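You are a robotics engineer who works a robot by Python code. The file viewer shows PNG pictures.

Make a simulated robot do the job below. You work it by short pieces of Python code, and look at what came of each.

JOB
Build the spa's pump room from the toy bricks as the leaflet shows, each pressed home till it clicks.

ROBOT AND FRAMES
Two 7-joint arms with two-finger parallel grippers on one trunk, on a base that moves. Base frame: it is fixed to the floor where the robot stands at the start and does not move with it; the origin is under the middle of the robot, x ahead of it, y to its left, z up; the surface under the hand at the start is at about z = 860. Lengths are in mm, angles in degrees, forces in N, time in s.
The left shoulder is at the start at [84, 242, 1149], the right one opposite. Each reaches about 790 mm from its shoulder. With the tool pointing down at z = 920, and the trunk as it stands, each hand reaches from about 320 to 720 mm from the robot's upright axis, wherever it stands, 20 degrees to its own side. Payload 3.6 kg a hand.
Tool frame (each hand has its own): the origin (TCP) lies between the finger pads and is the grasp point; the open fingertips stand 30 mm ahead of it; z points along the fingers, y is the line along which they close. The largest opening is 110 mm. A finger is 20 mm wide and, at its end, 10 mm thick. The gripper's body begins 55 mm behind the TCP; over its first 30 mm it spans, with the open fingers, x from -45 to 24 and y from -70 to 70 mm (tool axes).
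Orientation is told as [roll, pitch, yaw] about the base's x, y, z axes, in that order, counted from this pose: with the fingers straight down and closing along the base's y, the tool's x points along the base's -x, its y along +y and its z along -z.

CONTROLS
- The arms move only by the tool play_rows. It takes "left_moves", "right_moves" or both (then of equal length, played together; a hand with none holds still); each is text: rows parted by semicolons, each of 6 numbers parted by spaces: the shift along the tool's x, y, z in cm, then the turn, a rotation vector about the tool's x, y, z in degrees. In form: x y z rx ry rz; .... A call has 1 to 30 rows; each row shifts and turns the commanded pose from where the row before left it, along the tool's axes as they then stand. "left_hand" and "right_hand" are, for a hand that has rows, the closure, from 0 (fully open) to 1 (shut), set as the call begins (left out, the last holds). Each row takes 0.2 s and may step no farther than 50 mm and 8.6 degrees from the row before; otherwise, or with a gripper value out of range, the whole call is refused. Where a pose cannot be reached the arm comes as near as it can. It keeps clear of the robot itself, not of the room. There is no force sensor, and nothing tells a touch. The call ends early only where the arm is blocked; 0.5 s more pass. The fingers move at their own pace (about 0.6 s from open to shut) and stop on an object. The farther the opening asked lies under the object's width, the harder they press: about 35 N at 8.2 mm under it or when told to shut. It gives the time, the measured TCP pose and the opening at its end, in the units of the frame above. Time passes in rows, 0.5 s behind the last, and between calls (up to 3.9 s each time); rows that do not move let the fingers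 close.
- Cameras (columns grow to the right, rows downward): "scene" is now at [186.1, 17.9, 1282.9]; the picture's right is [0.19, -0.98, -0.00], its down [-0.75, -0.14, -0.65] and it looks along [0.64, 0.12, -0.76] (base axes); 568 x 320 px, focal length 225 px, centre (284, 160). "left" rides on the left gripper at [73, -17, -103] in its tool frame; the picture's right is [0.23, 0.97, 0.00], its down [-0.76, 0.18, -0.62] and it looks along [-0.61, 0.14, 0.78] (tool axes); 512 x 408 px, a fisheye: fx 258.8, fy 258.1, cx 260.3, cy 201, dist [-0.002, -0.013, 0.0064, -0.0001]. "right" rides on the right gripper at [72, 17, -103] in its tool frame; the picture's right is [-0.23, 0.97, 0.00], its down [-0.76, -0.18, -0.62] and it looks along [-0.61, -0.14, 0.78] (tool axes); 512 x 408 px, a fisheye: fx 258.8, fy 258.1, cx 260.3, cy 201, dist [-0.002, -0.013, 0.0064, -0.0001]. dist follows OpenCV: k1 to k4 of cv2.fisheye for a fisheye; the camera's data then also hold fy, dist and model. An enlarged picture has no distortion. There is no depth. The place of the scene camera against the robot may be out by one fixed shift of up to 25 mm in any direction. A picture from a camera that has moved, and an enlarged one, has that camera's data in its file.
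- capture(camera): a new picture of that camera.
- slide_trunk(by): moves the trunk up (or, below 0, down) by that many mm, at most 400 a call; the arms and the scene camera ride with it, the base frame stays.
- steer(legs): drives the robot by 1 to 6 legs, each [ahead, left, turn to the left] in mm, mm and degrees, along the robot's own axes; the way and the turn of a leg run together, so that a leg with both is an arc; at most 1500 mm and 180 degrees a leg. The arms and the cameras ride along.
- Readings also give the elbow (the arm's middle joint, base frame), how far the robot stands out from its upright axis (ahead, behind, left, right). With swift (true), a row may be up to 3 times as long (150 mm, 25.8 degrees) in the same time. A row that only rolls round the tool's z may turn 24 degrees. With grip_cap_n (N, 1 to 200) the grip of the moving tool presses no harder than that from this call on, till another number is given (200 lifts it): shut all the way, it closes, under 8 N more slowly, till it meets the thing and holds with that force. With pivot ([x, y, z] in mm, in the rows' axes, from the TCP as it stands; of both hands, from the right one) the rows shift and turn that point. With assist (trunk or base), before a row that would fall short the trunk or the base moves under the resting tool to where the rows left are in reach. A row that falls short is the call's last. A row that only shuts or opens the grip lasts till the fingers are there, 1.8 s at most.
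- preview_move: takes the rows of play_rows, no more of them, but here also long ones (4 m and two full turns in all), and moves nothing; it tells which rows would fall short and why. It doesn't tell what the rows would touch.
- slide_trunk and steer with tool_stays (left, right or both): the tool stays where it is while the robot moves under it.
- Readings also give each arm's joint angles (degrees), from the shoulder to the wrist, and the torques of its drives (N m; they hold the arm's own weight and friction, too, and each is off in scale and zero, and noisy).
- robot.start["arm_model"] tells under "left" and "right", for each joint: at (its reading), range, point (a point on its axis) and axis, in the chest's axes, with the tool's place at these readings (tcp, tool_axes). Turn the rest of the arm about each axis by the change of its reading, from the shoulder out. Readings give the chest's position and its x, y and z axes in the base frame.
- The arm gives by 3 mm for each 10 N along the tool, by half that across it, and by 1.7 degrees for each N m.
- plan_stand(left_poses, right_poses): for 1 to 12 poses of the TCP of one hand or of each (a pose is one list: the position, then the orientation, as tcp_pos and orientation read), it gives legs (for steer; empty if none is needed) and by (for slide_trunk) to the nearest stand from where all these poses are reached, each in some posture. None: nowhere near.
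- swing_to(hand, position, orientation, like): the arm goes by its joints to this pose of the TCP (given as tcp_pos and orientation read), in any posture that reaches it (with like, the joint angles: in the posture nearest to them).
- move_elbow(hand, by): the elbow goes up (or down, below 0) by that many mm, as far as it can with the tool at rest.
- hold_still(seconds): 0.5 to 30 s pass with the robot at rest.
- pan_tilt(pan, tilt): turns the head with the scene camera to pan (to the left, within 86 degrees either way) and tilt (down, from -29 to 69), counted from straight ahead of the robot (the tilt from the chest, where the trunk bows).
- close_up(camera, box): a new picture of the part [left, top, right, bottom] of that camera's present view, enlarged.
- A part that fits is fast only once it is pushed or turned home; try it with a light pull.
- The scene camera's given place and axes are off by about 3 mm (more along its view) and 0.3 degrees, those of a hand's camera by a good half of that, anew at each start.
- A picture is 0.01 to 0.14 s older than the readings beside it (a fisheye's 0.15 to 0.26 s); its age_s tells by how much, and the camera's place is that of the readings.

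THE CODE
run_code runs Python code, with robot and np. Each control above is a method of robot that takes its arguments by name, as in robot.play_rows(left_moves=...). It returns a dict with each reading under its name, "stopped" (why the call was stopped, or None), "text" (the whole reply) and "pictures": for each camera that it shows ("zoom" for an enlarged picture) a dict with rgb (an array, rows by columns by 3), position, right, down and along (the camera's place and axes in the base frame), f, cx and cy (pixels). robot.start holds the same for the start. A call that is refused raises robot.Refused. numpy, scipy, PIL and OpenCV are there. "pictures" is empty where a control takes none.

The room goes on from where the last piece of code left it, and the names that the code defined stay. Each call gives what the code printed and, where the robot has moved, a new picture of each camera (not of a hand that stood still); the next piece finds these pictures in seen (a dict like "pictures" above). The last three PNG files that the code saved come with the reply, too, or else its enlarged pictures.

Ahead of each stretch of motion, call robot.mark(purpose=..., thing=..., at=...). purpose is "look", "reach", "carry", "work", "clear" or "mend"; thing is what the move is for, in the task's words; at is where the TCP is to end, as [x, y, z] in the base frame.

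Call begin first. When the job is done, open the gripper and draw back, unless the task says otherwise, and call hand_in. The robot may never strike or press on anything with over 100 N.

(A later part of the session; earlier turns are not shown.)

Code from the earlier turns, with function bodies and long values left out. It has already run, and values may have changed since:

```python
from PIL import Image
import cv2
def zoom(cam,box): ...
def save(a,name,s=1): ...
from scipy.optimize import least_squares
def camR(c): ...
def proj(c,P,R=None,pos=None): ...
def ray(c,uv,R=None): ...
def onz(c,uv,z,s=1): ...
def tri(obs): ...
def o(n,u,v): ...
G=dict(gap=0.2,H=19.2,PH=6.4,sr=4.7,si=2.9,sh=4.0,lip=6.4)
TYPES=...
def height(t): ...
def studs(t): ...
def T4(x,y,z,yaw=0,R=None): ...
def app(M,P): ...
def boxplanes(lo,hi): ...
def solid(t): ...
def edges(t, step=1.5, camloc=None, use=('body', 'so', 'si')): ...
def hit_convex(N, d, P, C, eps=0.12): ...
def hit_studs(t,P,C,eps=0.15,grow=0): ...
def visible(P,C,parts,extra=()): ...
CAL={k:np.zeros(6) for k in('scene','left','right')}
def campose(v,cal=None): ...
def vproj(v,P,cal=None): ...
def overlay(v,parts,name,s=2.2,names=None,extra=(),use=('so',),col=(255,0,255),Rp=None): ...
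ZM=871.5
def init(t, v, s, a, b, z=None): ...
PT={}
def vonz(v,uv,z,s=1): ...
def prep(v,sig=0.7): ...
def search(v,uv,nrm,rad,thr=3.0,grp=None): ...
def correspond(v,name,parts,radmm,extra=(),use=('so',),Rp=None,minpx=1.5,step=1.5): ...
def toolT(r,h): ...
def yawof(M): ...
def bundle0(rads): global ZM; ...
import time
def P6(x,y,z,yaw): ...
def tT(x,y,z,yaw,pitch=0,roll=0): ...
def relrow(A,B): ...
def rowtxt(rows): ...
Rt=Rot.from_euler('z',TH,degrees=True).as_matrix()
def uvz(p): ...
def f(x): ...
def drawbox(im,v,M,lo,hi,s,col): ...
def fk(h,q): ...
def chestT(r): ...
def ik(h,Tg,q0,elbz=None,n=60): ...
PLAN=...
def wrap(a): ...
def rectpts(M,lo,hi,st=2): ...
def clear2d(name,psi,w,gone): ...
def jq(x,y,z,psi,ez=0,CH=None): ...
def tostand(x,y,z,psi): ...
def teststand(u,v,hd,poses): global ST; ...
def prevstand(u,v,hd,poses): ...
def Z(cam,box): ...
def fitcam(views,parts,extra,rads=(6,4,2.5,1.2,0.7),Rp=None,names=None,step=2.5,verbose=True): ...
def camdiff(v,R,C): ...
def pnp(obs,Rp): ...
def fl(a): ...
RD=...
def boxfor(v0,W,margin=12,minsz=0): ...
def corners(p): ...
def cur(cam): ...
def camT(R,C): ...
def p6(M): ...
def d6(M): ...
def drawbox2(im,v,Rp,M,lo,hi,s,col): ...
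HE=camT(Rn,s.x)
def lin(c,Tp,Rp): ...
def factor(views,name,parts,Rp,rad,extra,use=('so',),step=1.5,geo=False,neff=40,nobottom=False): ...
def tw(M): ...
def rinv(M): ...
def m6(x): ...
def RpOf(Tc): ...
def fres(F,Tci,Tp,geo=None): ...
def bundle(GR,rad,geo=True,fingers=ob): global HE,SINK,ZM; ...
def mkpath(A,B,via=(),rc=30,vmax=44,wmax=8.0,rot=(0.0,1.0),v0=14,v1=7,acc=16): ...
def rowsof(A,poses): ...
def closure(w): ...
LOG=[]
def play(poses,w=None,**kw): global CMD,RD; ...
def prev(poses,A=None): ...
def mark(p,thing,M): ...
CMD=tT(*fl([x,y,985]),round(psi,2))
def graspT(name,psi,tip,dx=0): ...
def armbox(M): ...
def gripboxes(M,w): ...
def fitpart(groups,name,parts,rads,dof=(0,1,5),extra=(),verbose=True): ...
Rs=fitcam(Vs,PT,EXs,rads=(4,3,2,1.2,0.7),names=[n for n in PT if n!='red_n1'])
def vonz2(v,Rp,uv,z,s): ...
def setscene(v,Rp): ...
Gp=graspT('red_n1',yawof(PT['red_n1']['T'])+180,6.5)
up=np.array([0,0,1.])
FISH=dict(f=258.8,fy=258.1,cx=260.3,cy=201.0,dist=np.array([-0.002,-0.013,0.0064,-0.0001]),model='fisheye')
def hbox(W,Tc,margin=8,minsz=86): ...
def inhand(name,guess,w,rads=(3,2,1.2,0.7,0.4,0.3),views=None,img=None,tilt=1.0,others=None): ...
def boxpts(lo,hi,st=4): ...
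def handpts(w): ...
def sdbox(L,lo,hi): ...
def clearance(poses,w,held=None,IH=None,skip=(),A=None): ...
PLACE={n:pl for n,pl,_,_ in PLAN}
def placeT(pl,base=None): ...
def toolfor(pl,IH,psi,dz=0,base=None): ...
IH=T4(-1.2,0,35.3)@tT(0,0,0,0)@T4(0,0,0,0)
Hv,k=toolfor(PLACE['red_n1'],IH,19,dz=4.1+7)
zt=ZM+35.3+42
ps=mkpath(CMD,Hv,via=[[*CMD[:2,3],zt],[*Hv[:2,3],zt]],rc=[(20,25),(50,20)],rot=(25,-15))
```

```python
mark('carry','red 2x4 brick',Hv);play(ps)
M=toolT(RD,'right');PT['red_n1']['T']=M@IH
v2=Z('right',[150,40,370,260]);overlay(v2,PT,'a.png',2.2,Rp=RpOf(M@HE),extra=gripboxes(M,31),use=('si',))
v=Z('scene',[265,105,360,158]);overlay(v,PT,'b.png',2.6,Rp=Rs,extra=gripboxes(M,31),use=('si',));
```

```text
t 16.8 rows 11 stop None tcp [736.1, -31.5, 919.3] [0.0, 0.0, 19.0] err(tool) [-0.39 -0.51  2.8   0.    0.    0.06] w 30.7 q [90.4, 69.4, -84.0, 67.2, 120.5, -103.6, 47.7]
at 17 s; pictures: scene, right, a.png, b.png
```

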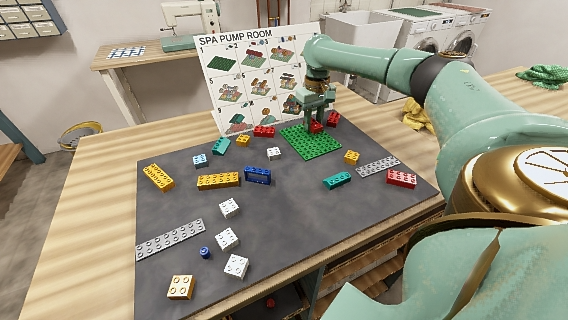

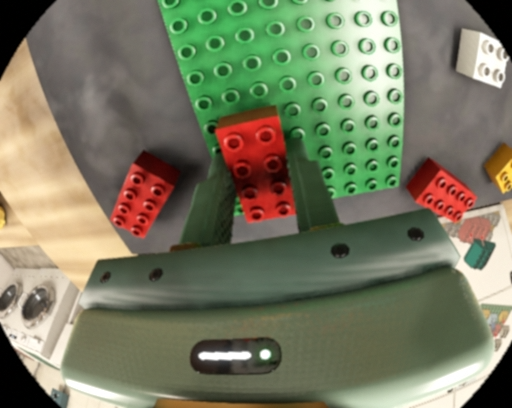

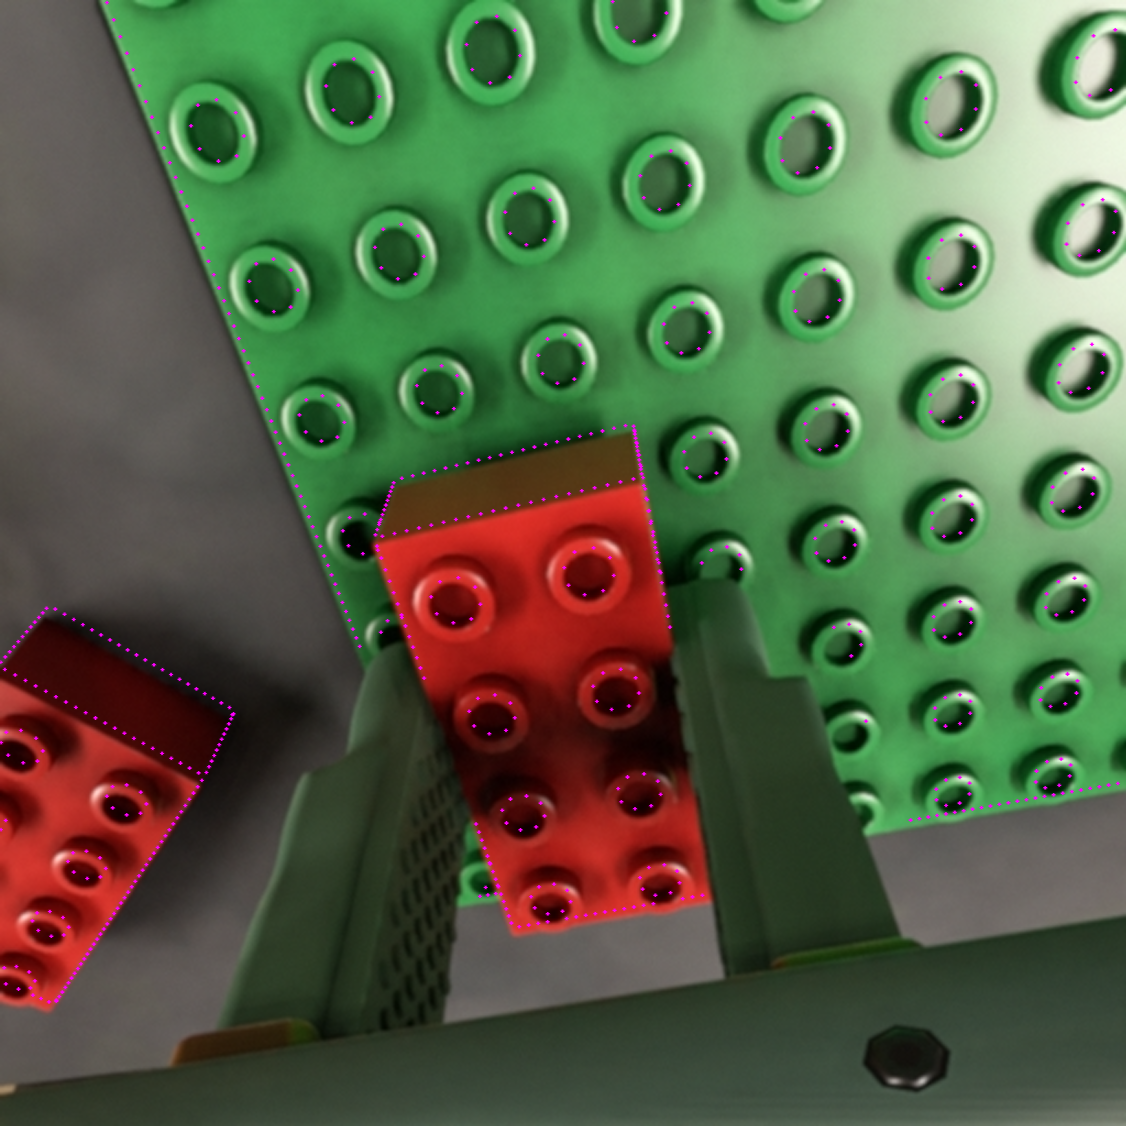

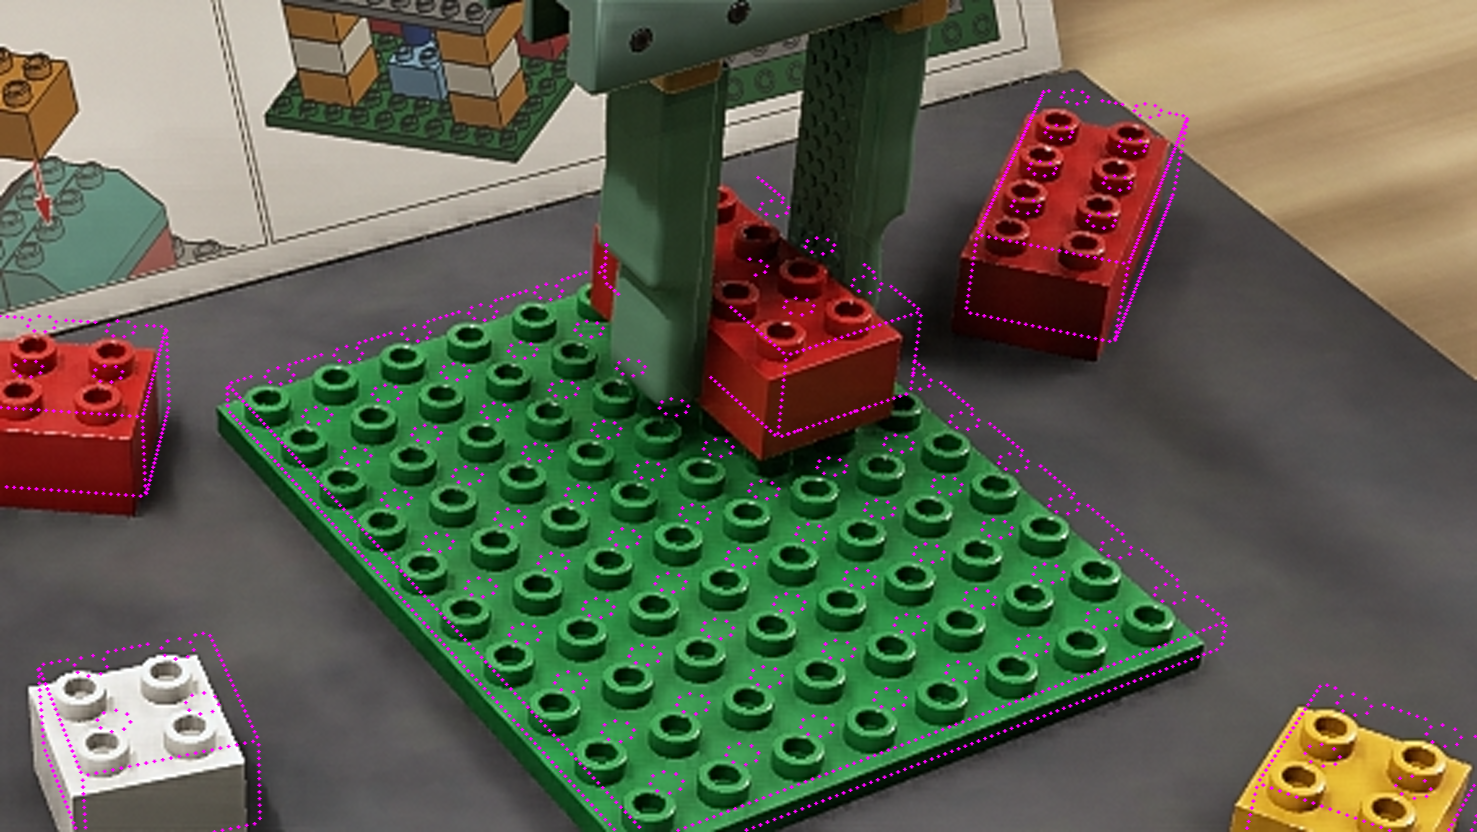

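```python
CAL['scene'][:3]=[0.06,0.07,-0.37];CAL['shift']=np.array([-12.4,-3.6,-7.1])
G['ih']=4.1
_edges0=edges
from functools import lru_cache
@lru_cache(200)
def _ec(t,step,use,key):
    P,Tn,K=_edges0(t,step,None,use);P=P.copy();P[K==4,2]+=G['ih']-G['sh'];return P,Tn,K
def edges(t,step=1.5,camloc=None,use=('so','si')):
    if t=='rnd':
        P,Tn,K=_edges0(t,step,camloc,use);P[K==4,2]+=G['ih']-G['sh'];return P,Tn,K
    return _ec(t,step,tuple(use),tuple(G.values()))
def hit_studs(t,P,C,eps=0.15,grow=0):
    S=studs(t);h=height(t);D=C-P
    with np.errstate(divide='ignore',invalid='ignore'):
        ta=(h-P[:,2])/D[:,2];tb=(h+min(G['sh'],G['ih'])-eps-P[:,2])/D[:,2]
    lo=np.maximum(np.minimum(ta,tb),0);hi=np.minimum(np.maximum(ta,tb),1);ok=lo<hi
    out=np.zeros(len(P),bool)
    if ok.any():
        A=P[ok,:2]+D[ok,:2]*lo[ok,None];B=P[ok,:2]+D[ok,:2]*hi[ok,None];V=B-A
        W=S[None]-A[:,None];s=np.clip((W*V[:,None]).sum(2)/((V*V).sum(1)[:,None]+1e-9),0,1)
        out[ok]=(np.linalg.norm(W-s[...,None]*V[:,None],axis=2)<G['sr']-eps+grow).any(1)
    return out
Vh=[Z('right',b) for b in([160,0,290,130],[270,0,410,130],[290,100,410,220],[190,85,330,225])]
ex=gripboxes(M,31);Rh=fitcam(Vh+[v2],PT,ex,rads=(2,1.2,0.7),names=['base','red_fr','red_fl','wh_f'],Rp=RpOf(M@HE),step=1)
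print(tw(rinv(M)@camT(*Rh)@rinv(HE)))
Tp=PT['base']['T'];A=[];b=[];KK=[]
for v in Vh:
    c=correspond(v,'base',PT,0.6,ex,use=('so','si'),Rp=Rh,step=0.5);r,g=lin(c,Tp,Rh);P=c['P'];K=c['K'];S=studs('base')
    ds=P[:,None,:2]-S[None];ds=ds[np.arange(len(P)),np.linalg.norm(ds,axis=2).argmin(1)];ds/=np.linalg.norm(ds,axis=1)[:,None];rad=(ds*g[:,:2]).sum(1)
    A.append(np.c_[g,np.cross(P,g)*np.pi/180,(K==3)*rad,(K==3)*g[:,2],(K==4)*rad,(K==4)*g[:,2]]*c['w'][:,None]/c['pxmm']);b.append(r*c['w']/c['pxmm']);KK.append(K)
A=np.concatenate(A);b=np.concatenate(b);KK=np.concatenate(KK)
s=least_squares(lambda x:A@x+b,np.zeros(10),loss='cauchy',f_scale=0.08);print(s.x,[(k,(KK==k).sum(),np.median(abs(s.fun[KK==k])).round(3)) for k in np.unique(KK)])
overlay(Vh[0],PT,'a.png',2.2,Rp=Rh,extra=ex,use=('so','si'));overlay(Vh[2],PT,'b.png',2.2,Rp=Rh,extra=ex,use=('so','si'));
```

```text
n 1963 rms mm 0.079
[ 0.13  0.05  1.75 -0.18  0.15 -0.03]
[-0.1  -0.05 -0.1   0.18  0.04 -0.03 -0.06  0.28  0.05  0.26] [(np.int64(0), np.int64(672), np.float64(0.021)), (np.int64(3), np.int64(880), np.float64(0.024)), (np.int64(4), np.int64(597), np.float64(0.025))]
at 17 s; pictures: a.png, b.png
```

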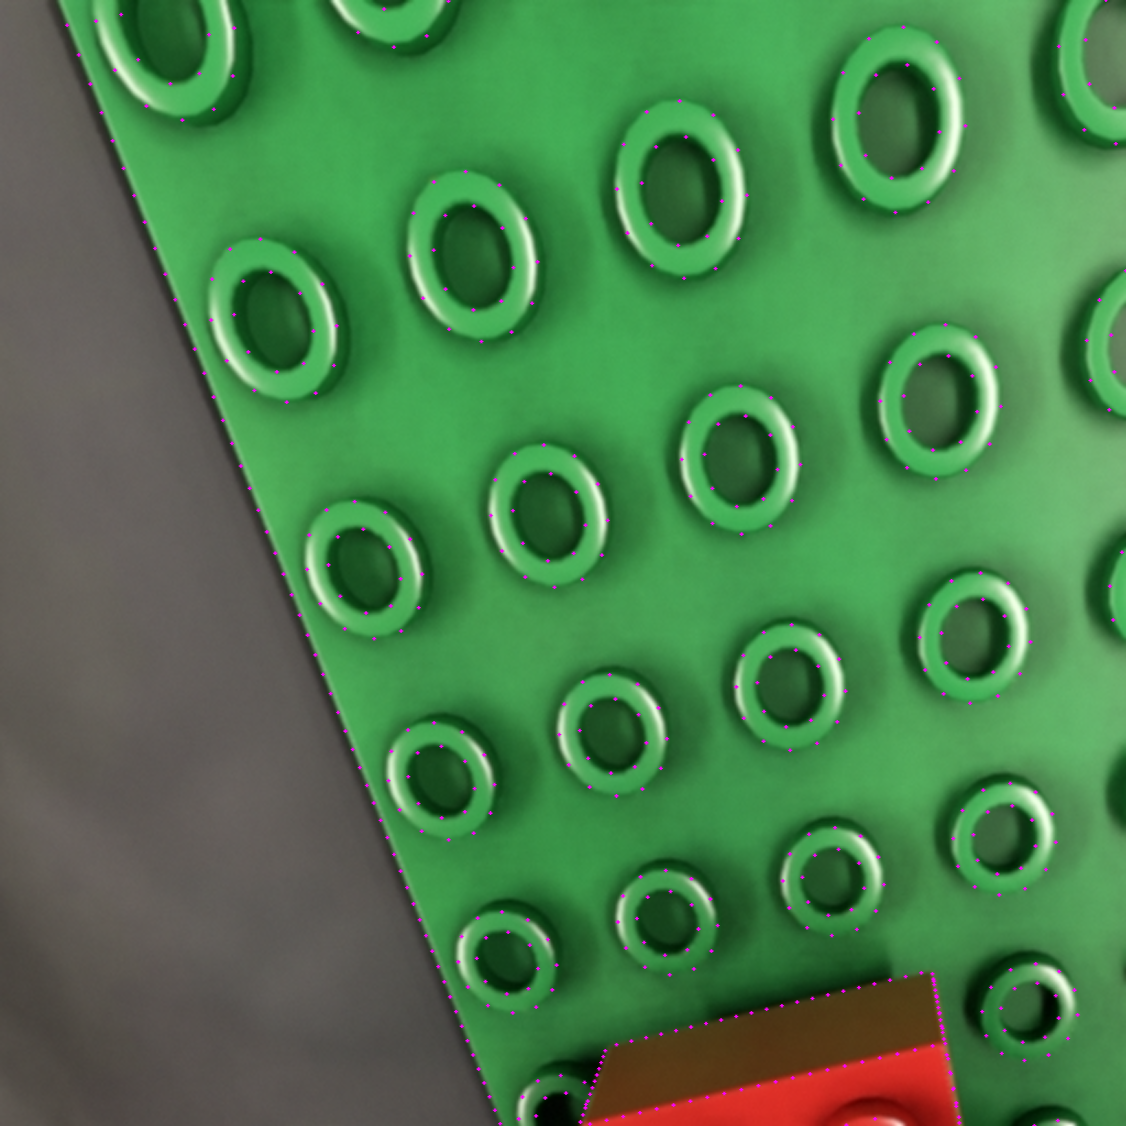

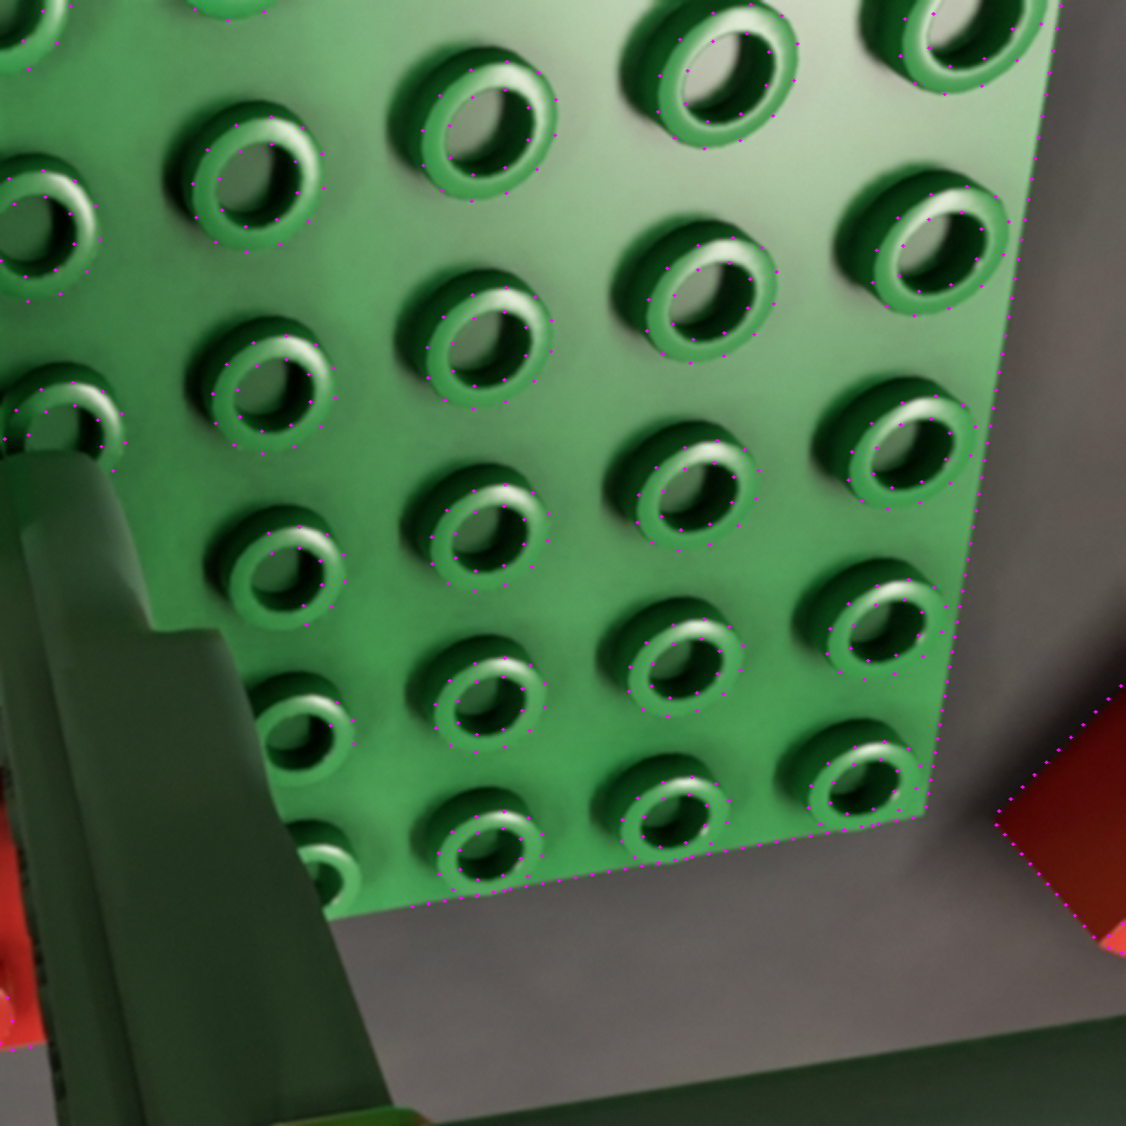

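```python
G.update(sr=4.63,sh=4.35,si=2.95,ih=4.35);STUD=4.5
ASM={'base':np.eye(4)}      # placed parts, pose in the plate's frame
def syncasm():
    for n,L in ASM.items():
        if n!='base': PT[n]['T']=PT['base']['T']@L
def sbox(W,Tc,margin=4,minw=95):
    uv=proj(dict(f=225.,cx=284.,cy=160.),W,*RpOf(Tc));lo=uv.min(0)-margin;hi=uv.max(0)+margin;c=(lo+hi)/2
    w=max(minw,hi[0]-lo[0],(hi[1]-lo[1])*568/320);h=w*320/568
    return [float(c[0]-w/2),float(c[1]-h/2),float(c[0]+w/2),float(c[1]+h/2)]
def occl(M,w):
    return gripboxes(M,w)+[(M,[-47,-35,-125],[0,35,-70]),(M,[-45,-45,-300],[45,45,-100])]
def measure(name,IHg,w,pl=None,held=True,rads=(2.5,1.5,0.9,0.5,0.35),img=True,Mg=None,useS=True,wide=True,zsig=2.0,quiet=False):
    """joint fit of hand camera, scene camera, assembly and one free part (held: prior in the tool frame)"""
    global TOOL
    M0=toolT(RD,'right') if Mg is None else Mg;Th=M0@HE;t=PT[name]['t']
    PT[name]['T']=M0@IHg
    Wb=corners(PT[name]);Wa=np.concatenate([corners(PT[n]) for n in ASM])
    Vh=[Z('right',hbox(Wb,Th))];bx=Vh[0]
    uv=proj(FISH,Wa,*RpOf(Th));lo=np.maximum(uv.min(0)-8,[110,0]);hi=np.minimum(uv.max(0)+8,[430,245])
    if hi[0]-lo[0]>200: Vh+=[Z('right',fl([lo[0],lo[1],(lo[0]+hi[0])/2+15,hi[1]])),Z('right',fl([(lo[0]+hi[0])/2-15,lo[1],hi[0],hi[1]]))]
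    else: Vh+=[Z('right',fl([*lo,*hi]))]
    s0=cur('scene');Ts=camT(*campose(s0));Ts0=Ts.copy()
    Vs=[Z('scene',sbox(np.r_[Wb,Wa],Ts))] if useS else []
    if wide and useS: Vs.append(Z('scene',[150,125,300,210]))
    B0=PT['base']['T'].copy();IH=IHg.copy()
    def step(rad,freeB=True):
        nonlocal Th,Ts,IH
        Mt=Th@rinv(HE);ex=occl(Mt,w);exs=ex+[(Mt,[50,-15,-140],[110,50,-80])];use=('so','si') if rad<1.0 else (('si',) if rad<1.6 else ())
        Fs=[]
        for n in PT:
            d=np.linalg.norm(PT[n]['T'][:2,3]-Mt[:2,3])
            if d<200:
                F=factor(Vh[:1] if n==name else Vh[1:],n,PT,RpOf(Th),rad,ex,use=use,step=0.8 if n==name else 1.5,neff=80 if n==name else 40,nobottom=n not in ASM and n!=name or n=='base')
                if F and F['n']>12: Fs.append(('h',F))
            if Vs:
                F=factor(Vs[:1] if (n==name or n in ASM) else Vs,n,PT,RpOf(Ts),rad*1.3,exs,use=('so',) if rad<1 else (),step=1 if n==name else 2,neff=60 if n==name else 30,nobottom=n not in ASM and n!=name or n=='base')
                if F and F['n']>12: Fs.append(('s',F))
        Bc=PT['base']['T'].copy()
        def un(x): return Th@m6(x[:6]),Ts@m6(x[6:12]),Bc@m6([x[12],x[13],0,0,0,x[14]]),IH@m6(x[15:21])
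        def f(x):
            th,ts,B,ih=un(x);hi_,si_=rinv(th),rinv(ts);mt=th@rinv(HE);res=[]
            for c,F in Fs:
                n=F['name'];T=mt@ih if n==name else (B@ASM[n] if n in ASM else PT[n]['T'])
                r=fres(F,hi_ if c=='h' else si_,T)
                if n!=name and n not in ASM: r=r*0.5/np.sqrt(1+r@r/100)
                res.append(r)
            res.append(tw(rinv(M0)@mt)/[1.5,1.5,1.5,.3,.3,.3]);res.append(tw(rinv(Ts0)@ts)/[2,2,2,.1,.1,.1]);res.append(tw(rinv(B0)@B)[[0,1,5]]/[1,1,.5])
            d=tw(ih@rinv(IHg));d[:3]=ih[:3,3]-IHg[:3,3]
            res.append(d/([2,.5,zsig,.7,1.5,.5] if held else [3,3,3,2,2,2]))
            if t=='rnd': res.append([d[5]/0.01])
            return np.concatenate(res)
        s=least_squares(f,np.zeros(21),max_nfev=4);Th,Ts,B,IH=un(s.x);PT['base']['T']=B;syncasm();PT[name]['T']=Th@rinv(HE)@IH
        return Fs,s
    # the scene camera first, from a wide search
    if Vs:
        Ts=camT(*fitcam(Vs,PT,occl(M0,w),rads=(4,2.5),Rp=RpOf(Ts),names=[n for n in PT if n!=name],verbose=False,step=3))
    for rad in rads: Fs,s=step(rad)
    TOOL=Th@rinv(HE);cov=np.linalg.inv(s.jac.T@s.jac);sd=np.sqrt(np.diag(cov))[15:21]
    if not quiet:
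        print('fit',[(c,F['name'],F['n'],round(float(F['med']),2)) for c,F in Fs if F['name']==name or F['name']=='base' or (F['med']>0.3 and F['name'] in ASM)],'odd',[(c,F['name'],round(float(F['med']),2)) for c,F in Fs if F['med']>0.35 and F['name'] not in ASM])
        R=IH[:3,:3];print(' in hand',IH[:3,3],'tilt',np.degrees([R[1,2],-R[0,2]]),'yaw',round(wrap(yawof(IH)*4)/4,2),'sd',sd,'\n tool-cmd',tw(rinv(CMD)@TOOL),'plate moved',tw(rinv(B0)@PT['base']['T'])[[0,1,5]])
    e=None
    if pl is not None:
        L=rinv(PT['base']['T'])@PT[name]['T'];k=round(wrap(yawof(L)-pl[3])/90);e=tw(rinv(T4(pl[0],pl[1],6.4+pl[2]))@L@T4(0,0,0,-pl[3]-90*k))
        print(' part vs place (plate axes) xyz',e[:3],'rot',e[3:])
    if img:
        ex=occl(TOOL,w);a=overlay(Vh[0],PT,None,1.5,Rp=RpOf(Th),extra=ex,use=('si',))
        if Vs:
            b=overlay(Vs[0],PT,None,2.4,Rp=RpOf(Ts),extra=ex,use=(),names=[name]);x0=int(np.clip(proj(Vs[0],PT[name]['T'][:3,3],*RpOf(Ts))[0,0]*2.4-400,0,b.shape[1]-800));a=np.concatenate([a,b[:768,x0:x0+800]],1)
        Image.fromarray(a).save('m.png')
    global LASTV
    LASTV=(Vh,Th,Vs,Ts)
    return IH,e
t=time.time();IH,e=measure('red_n1',IH,31,PLACE['red_n1']);print(time.time()-t)
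```

```text
fit [('h', 'base', 1671, 0.09), ('s', 'base', 1150, 0.13), ('h', 'red_n1', 409, 0.06), ('s', 'red_n1', 234, 0.11)] odd []
 in hand [-1.5  -0.13 34.02] tilt [ 0.14 -0.31] yaw -0.04 sd [0.06 0.06 0.09 0.16 0.09 0.07] 
 tool-cmd [-0.04 -0.05  4.28  0.06  0.08  0.02] plate moved [-0.25  0.15  0.  ]
 part vs place (plate axes) xyz [ 0.55 -0.37  8.1 ] rot [-0.19 -0.23  0.02]
11.008257865905762
at 17 s; pictures: m.png
```

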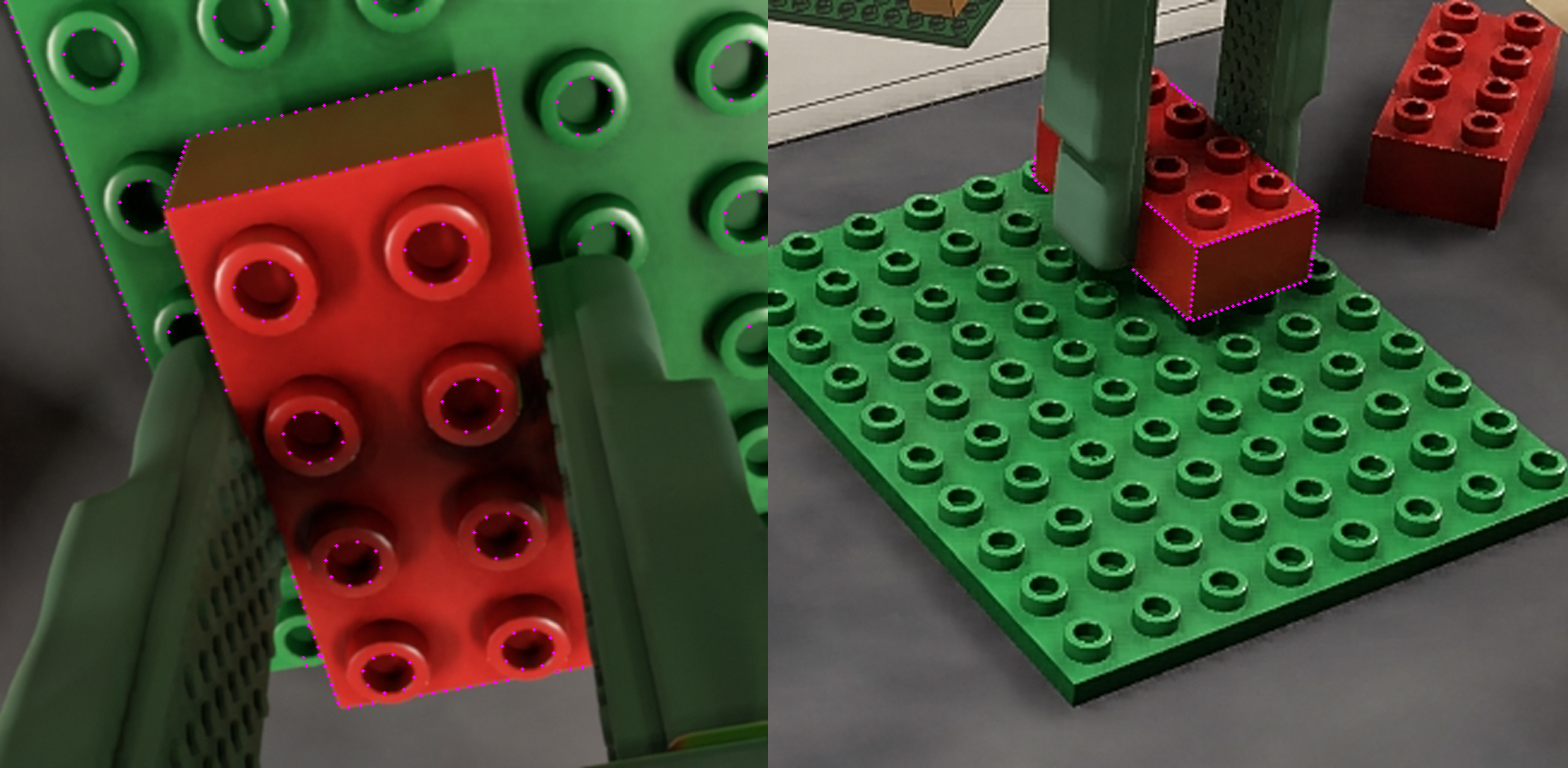

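```python
Vh,Th,Vs,Ts=LASTV
c=proj(dict(f=225.,cx=284.,cy=160.),app(TOOL,[10,16,30]),*RpOf(Ts))[0]
v=Z('scene',fl([c[0]-24,c[1]-13.5,c[0]+24,c[1]+13.5]));im=cv2.resize(v['rgb'],None,fx=2.5,fy=2.5,interpolation=cv2.INTER_CUBIC);im=(255*(im/255.)**0.7).astype(np.uint8);im2=im.copy()
drawbox2(im,v,RpOf(Ts),TOOL,[-10,15.4,5],[10,25.4,30],2.5,(255,0,255))
Image.fromarray(np.concatenate([im[:,300:1100],im2[:,300:1100]],1)).save('a.png')
v=Z('right',hbox(app(TOOL,[[10,16,30],[10,26,30]]),Th,minsz=60));im=cv2.resize(v['rgb'],None,fx=1.6,fy=1.6,interpolation=cv2.INTER_CUBIC);drawbox2(im,v,RpOf(Th),TOOL,[-10,15.4,5],[10,25.4,30],1.6,(255,0,255))
v=Z('right',hbox(app(TOOL,[[10,-16,30],[10,-26,30]]),Th,minsz=60));im2=cv2.resize(v['rgb'],None,fx=1.6,fy=1.6,interpolation=cv2.INTER_CUBIC);drawbox2(im2,v,RpOf(Th),TOOL,[-10,-25.4,5],[10,-15.4,30],1.6,(255,0,255))
Image.fromarray(np.concatenate([im2,im],1)).save('b.png')
```

```text
at 17 s; pictures: a.png, b.png
```

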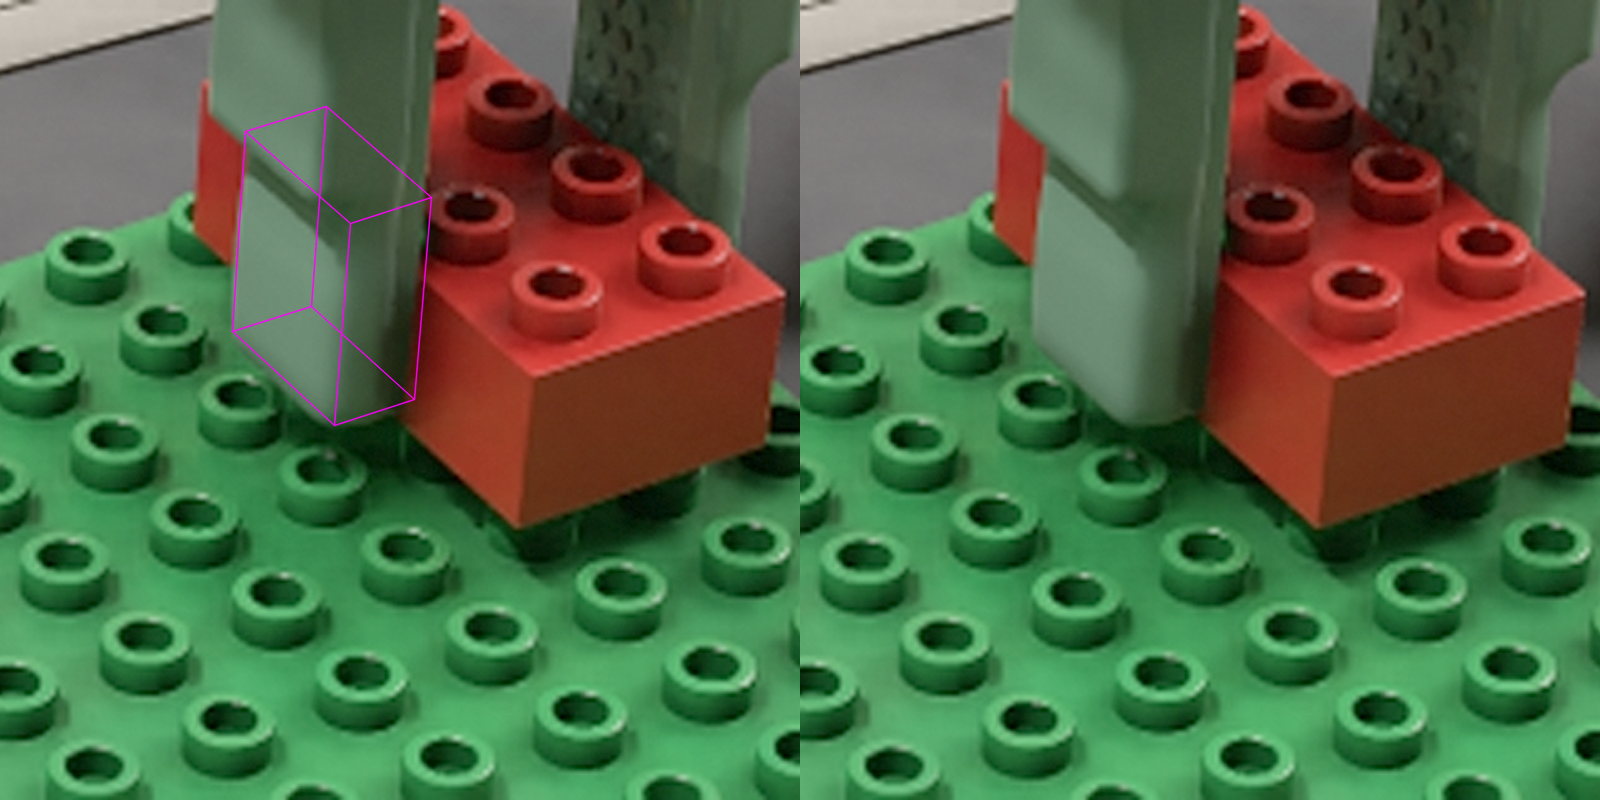

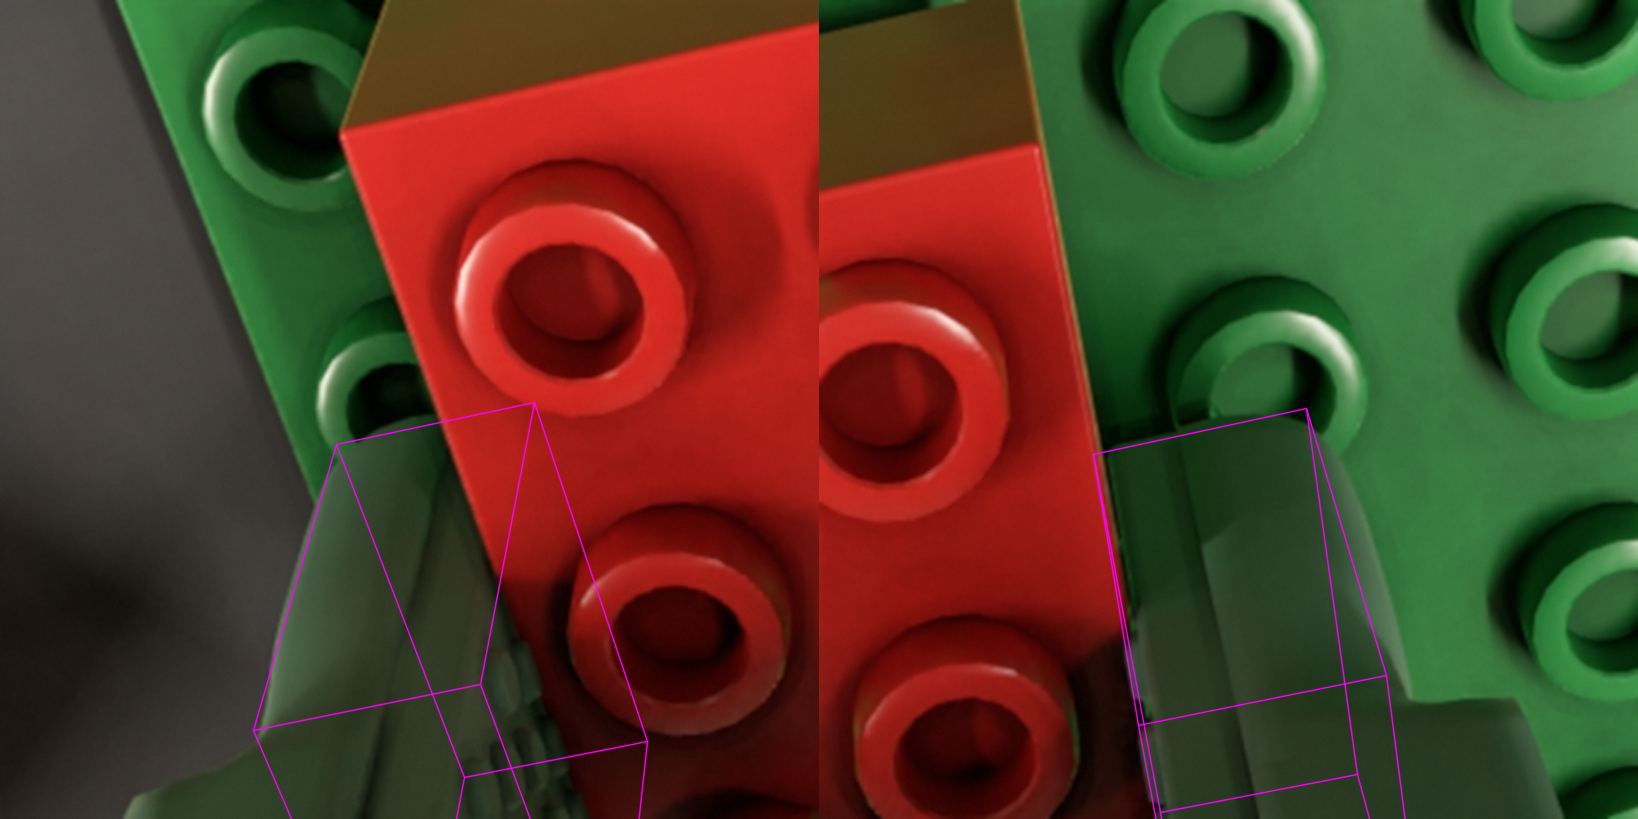

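```python
def seatcmd(name,pl,IH):
    """commanded pose that puts the held part at its seat, from the last measurement"""
    L=rinv(PT['base']['T'])@PT[name]['T'];k=round(wrap(yawof(L)-pl[3])/90)
    D=placeT(pl)@T4(0,0,0,90*k)
    if PT[name]['t']=='rnd': D=placeT(pl)@T4(0,0,0,yawof(L)-pl[3])
    return D@rinv(IH)@rinv(rinv(CMD)@TOOL)
def dz(M,z,dx=0,dy=0): return T4(*(PT['base']['T'][:3,:3]@[dx,dy,z]))@M
SEAT=seatcmd('red_n1',PLACE['red_n1'],IH);print(tw(rinv(CMD)@SEAT))
mark('work','red 2x4 brick',SEAT);play([dz(SEAT,z) for z in(6.5,4.5,2,-1,-4.5)]);print(RD['right_joint torques'])
IH,e=measure('red_n1',IH,31,PLACE['red_n1'])
```

```text
[ 0.4   0.24  8.09 -0.19  0.23  0.02]
t 18.1 rows 5 stop None tcp [733.9, -31.1, 914.3] [-0.3, 0.2, 19.2] err(tool) [ 1.18  0.36 -4.78  0.5  -0.03 -0.15] w 30.7 q [89.6, 69.3, -84.0, 67.4, 119.9, -102.8, 47.6]
[5.63, 2.45, 2.51, 0.18, 0.6, 0.32, 0.13]
fit [('h', 'base', 1690, 0.1), ('s', 'base', 1123, 0.13), ('h', 'red_n1', 409, 0.06), ('s', 'red_n1', 231, 0.1)] odd []
 in hand [-1.5  -0.13 34.01] tilt [ 0.14 -0.31] yaw -0.08 sd [0.06 0.06 0.09 0.16 0.09 0.07] 
 tool-cmd [ 1.61  1.18 -4.11  0.37 -0.13 -0.07] plate moved [-0.02  0.01  0.01]
 part vs place (plate axes) xyz [-1.49  1.01  3.92] rot [-0.32 -0.21  0.13]
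at 18 s; pictures: scene, right, m.png
```

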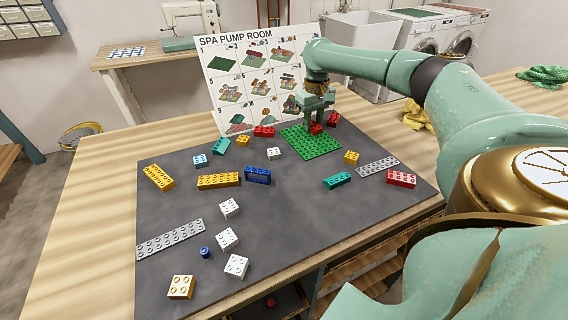

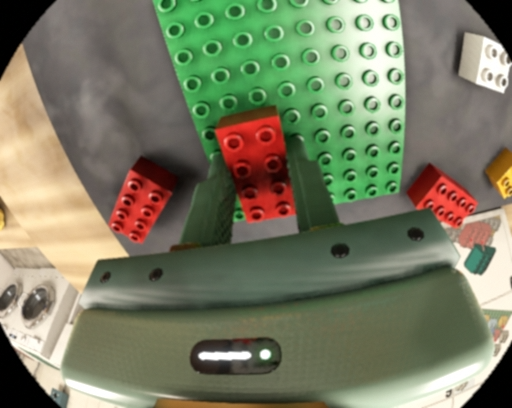

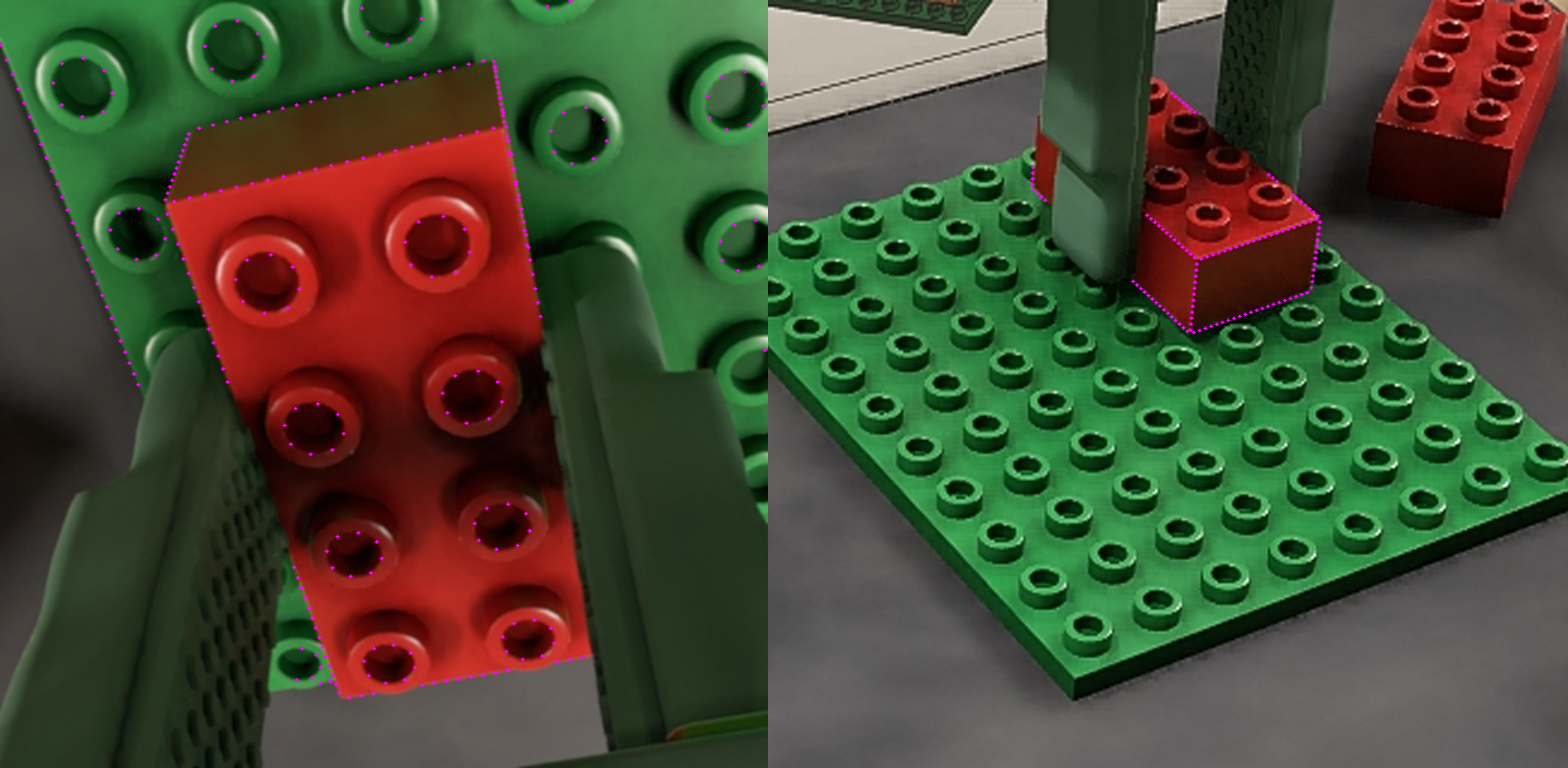

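```python
for C,r in LOG:
    CHr=chestT(r);Mf,p,a=fk('right',r['right_joint angles']);Mf=CHr@Mf
    print(p6(C),'read',r['right_tcp_pos'],'fk',Mf[:3,3],'chest',r['chest position'],r['right_joint torques'])
def force(r0,r1):
    CHr=chestT(r1);Mf,p,a=fk('right',r1['right_joint angles']);p=app(CHr,p);a=a@CHr[:3,:3].T;Mf=CHr@Mf
    J=np.cross(a,(Mf[:3,3]+Mf[:3,2]*34-p)/1000);dt=np.array(r1['right_joint torques'])-r0['right_joint torques']
    F=np.linalg.lstsq(J,-dt,rcond=None)[0];return F@PT['base']['T'][:3,:3],J@F+dt
print(force(LOG[-2][1],LOG[-1][1]))
```

```text
[441.9  -81.84 905.8    0.     0.    74.45] read [440.7, -82.0, 906.8] fk [440.18 -81.68 907.04] chest [46.1, 158.7, 1149.9] [-0.18, 2.24, 3.78, 0.21, -0.26, 0.02, 0.14]
[449.17 -12.55 905.8    0.     0.    74.65] read [448.8, -13.4, 903.9] fk [447.51 -13.77 906.19] chest [46.3, 158.9, 1149.9] [2.91, 4.72, 3.82, 0.44, -0.12, 0.06, 0.02]
[449.17 -12.55 905.8    0.     0.    74.65] read [448.4, -14.8, 903.5] fk [447.53 -14.26 905.85] chest [46.4, 158.9, 1149.9] [2.92, 4.34, 3.87, 0.41, -0.2, 0.0, 0.15]
[735.56 -31.14 922.1    0.     0.    19.06] read [736.1, -31.5, 919.3] fk [735.44 -30.91 920.08] chest [45.1, 158.2, 1155.8] [10.8, 4.65, 4.93, -0.31, -0.09, -0.05, 0.13]
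[735.11 -31.05 909.51   0.19   0.23  19.05] read [733.9, -31.1, 914.3] fk [733.99 -30.39 915.03] chest [44.5, 158.3, 1155.9] [5.63, 2.45, 2.51, 0.18, 0.6, 0.32, 0.13]
(array([-0.64, -2.58, 12.3 ]), array([-0.38,  0.02,  0.57, -0.19,  0.16, -0.1 ,  0.  ]))
at 18 s; pictures: none, as the robot has not moved
```

```python
mark('mend','red 2x4 brick',SEAT);play([dz(SEAT,0.5,0.3,-0.2),dz(SEAT,1.0,1.5,-1.0),dz(SEAT,0.5,1.5,-1.0)]);print(RD['right_joint torques'],force(LOG[3][1],RD)[0])
IH,e=measure('red_n1',IH,31,PLACE['red_n1'])
```

```text
t 19.0 rows 3 stop None tcp [735.8, -31.6, 915.0] [0.0, 0.1, 19.1] err(tool) [ 1.03  0.25 -0.48  0.2  -0.13 -0.05] w 30.7 q [89.6, 69.2, -83.8, 66.9, 120.1, -102.8, 47.3]
[9.9, 4.14, 4.43, -0.19, 0.02, 0.11, 0.1] [-0.48 -0.55  2.49]
fit [('h', 'base', 1657, 0.16), ('s', 'base', 1135, 0.12), ('h', 'red_n1', 409, 0.05), ('s', 'red_n1', 234, 0.13)] odd []
 in hand [-1.63 -0.19 34.08] tilt [ 0.29 -0.49] yaw -0.07 sd [0.06 0.06 0.09 0.16 0.09 0.07] 
 tool-cmd [ 1.14  1.33  0.83  0.15  0.   -0.02] plate moved [-0.04 -0.04 -0.02]
 part vs place (plate axes) xyz [0.56 0.29 3.9 ] rot [-0.24 -0.25  0.09]
at 19 s; pictures: scene, m.png
```

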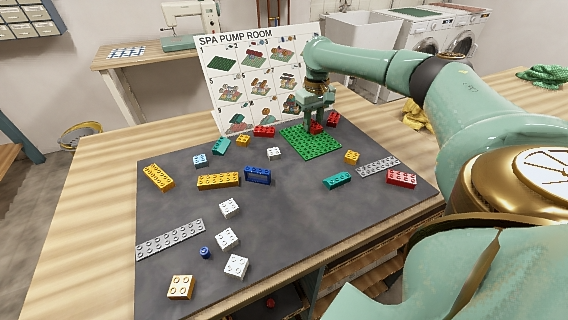

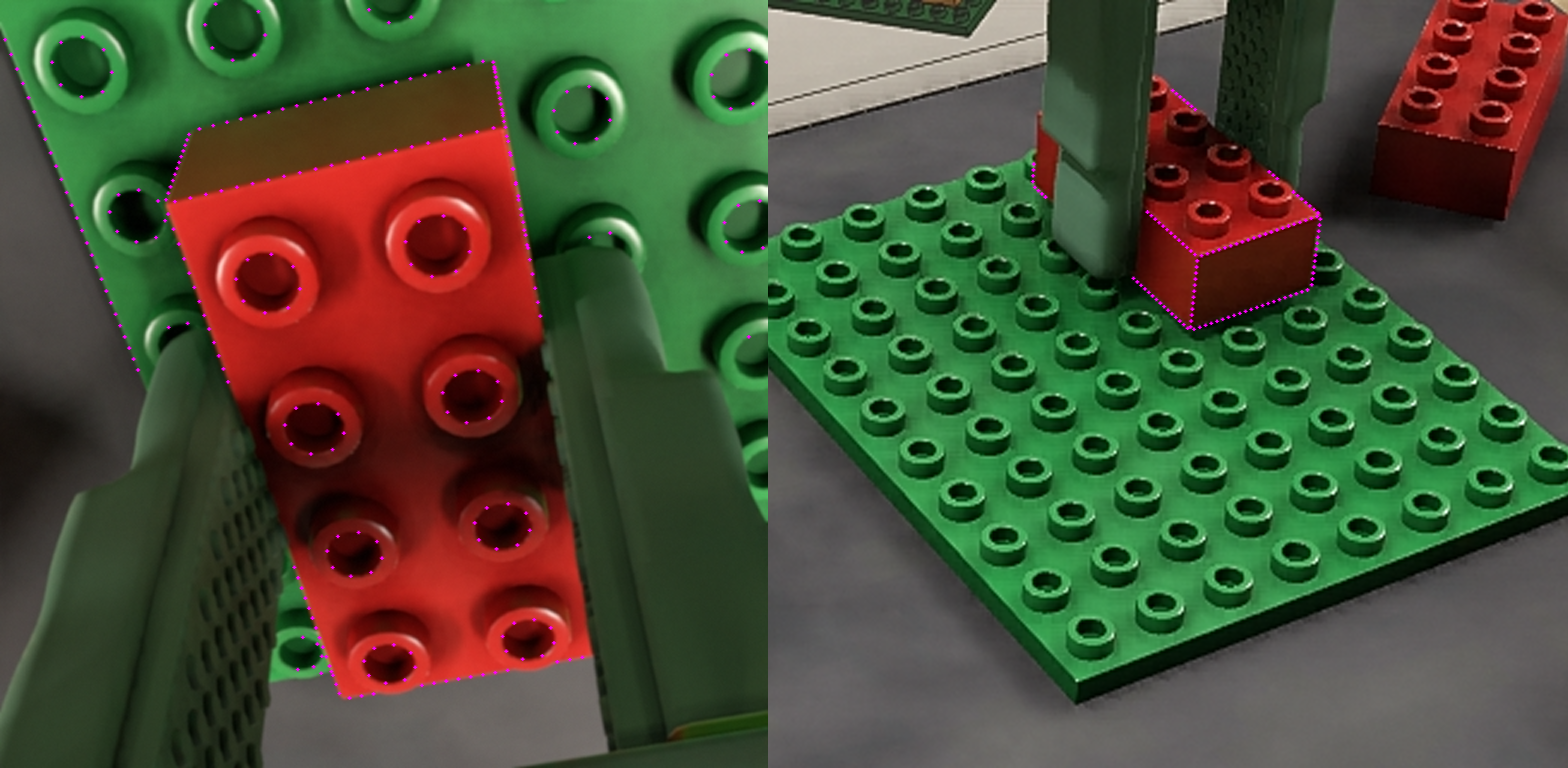

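```python
mark('work','red 2x4 brick',SEAT);play([dz(SEAT,z,1.1,-1.25) for z in(0.3,-2.5,-5.5,-7.7)]);print(RD['right_joint torques'],force(LOG[3][1],RD)[0])
IH,e=measure('red_n1',IH,31,PLACE['red_n1'])
```

```text
t 20.1 rows 4 stop None tcp [736.5, -31.5, 912.7] [0.1, -0.2, 19.2] err(tool) [-0.04  0.39 -6.39  0.09 -0.43 -0.16] w 30.7 q [89.2, 69.1, -83.6, 66.5, 119.9, -102.2, 46.7]
[3.65, 1.97, 1.92, -0.69, -0.04, 0.2, 0.15] [-4.92 -1.1  18.55]
fit [('h', 'base', 1634, 0.09), ('s', 'base', 1129, 0.13), ('h', 'red_n1', 409, 0.06), ('s', 'red_n1', 233, 0.13)] odd [('h', 'red_fl', 0.37)]
 in hand [-1.51 -0.16 34.  ] tilt [ 0.18 -0.32] yaw -0.05 sd [0.06 0.06 0.09 0.16 0.09 0.07] 
 tool-cmd [ 0.99  1.57 -6.19  0.13 -0.36 -0.03] plate moved [0.08 0.43 0.05]
 part vs place (plate axes) xyz [ 0.32 -0.16  2.82] rot [-0.12 -0.44  0.02]
at 20 s; pictures: scene, m.png
```

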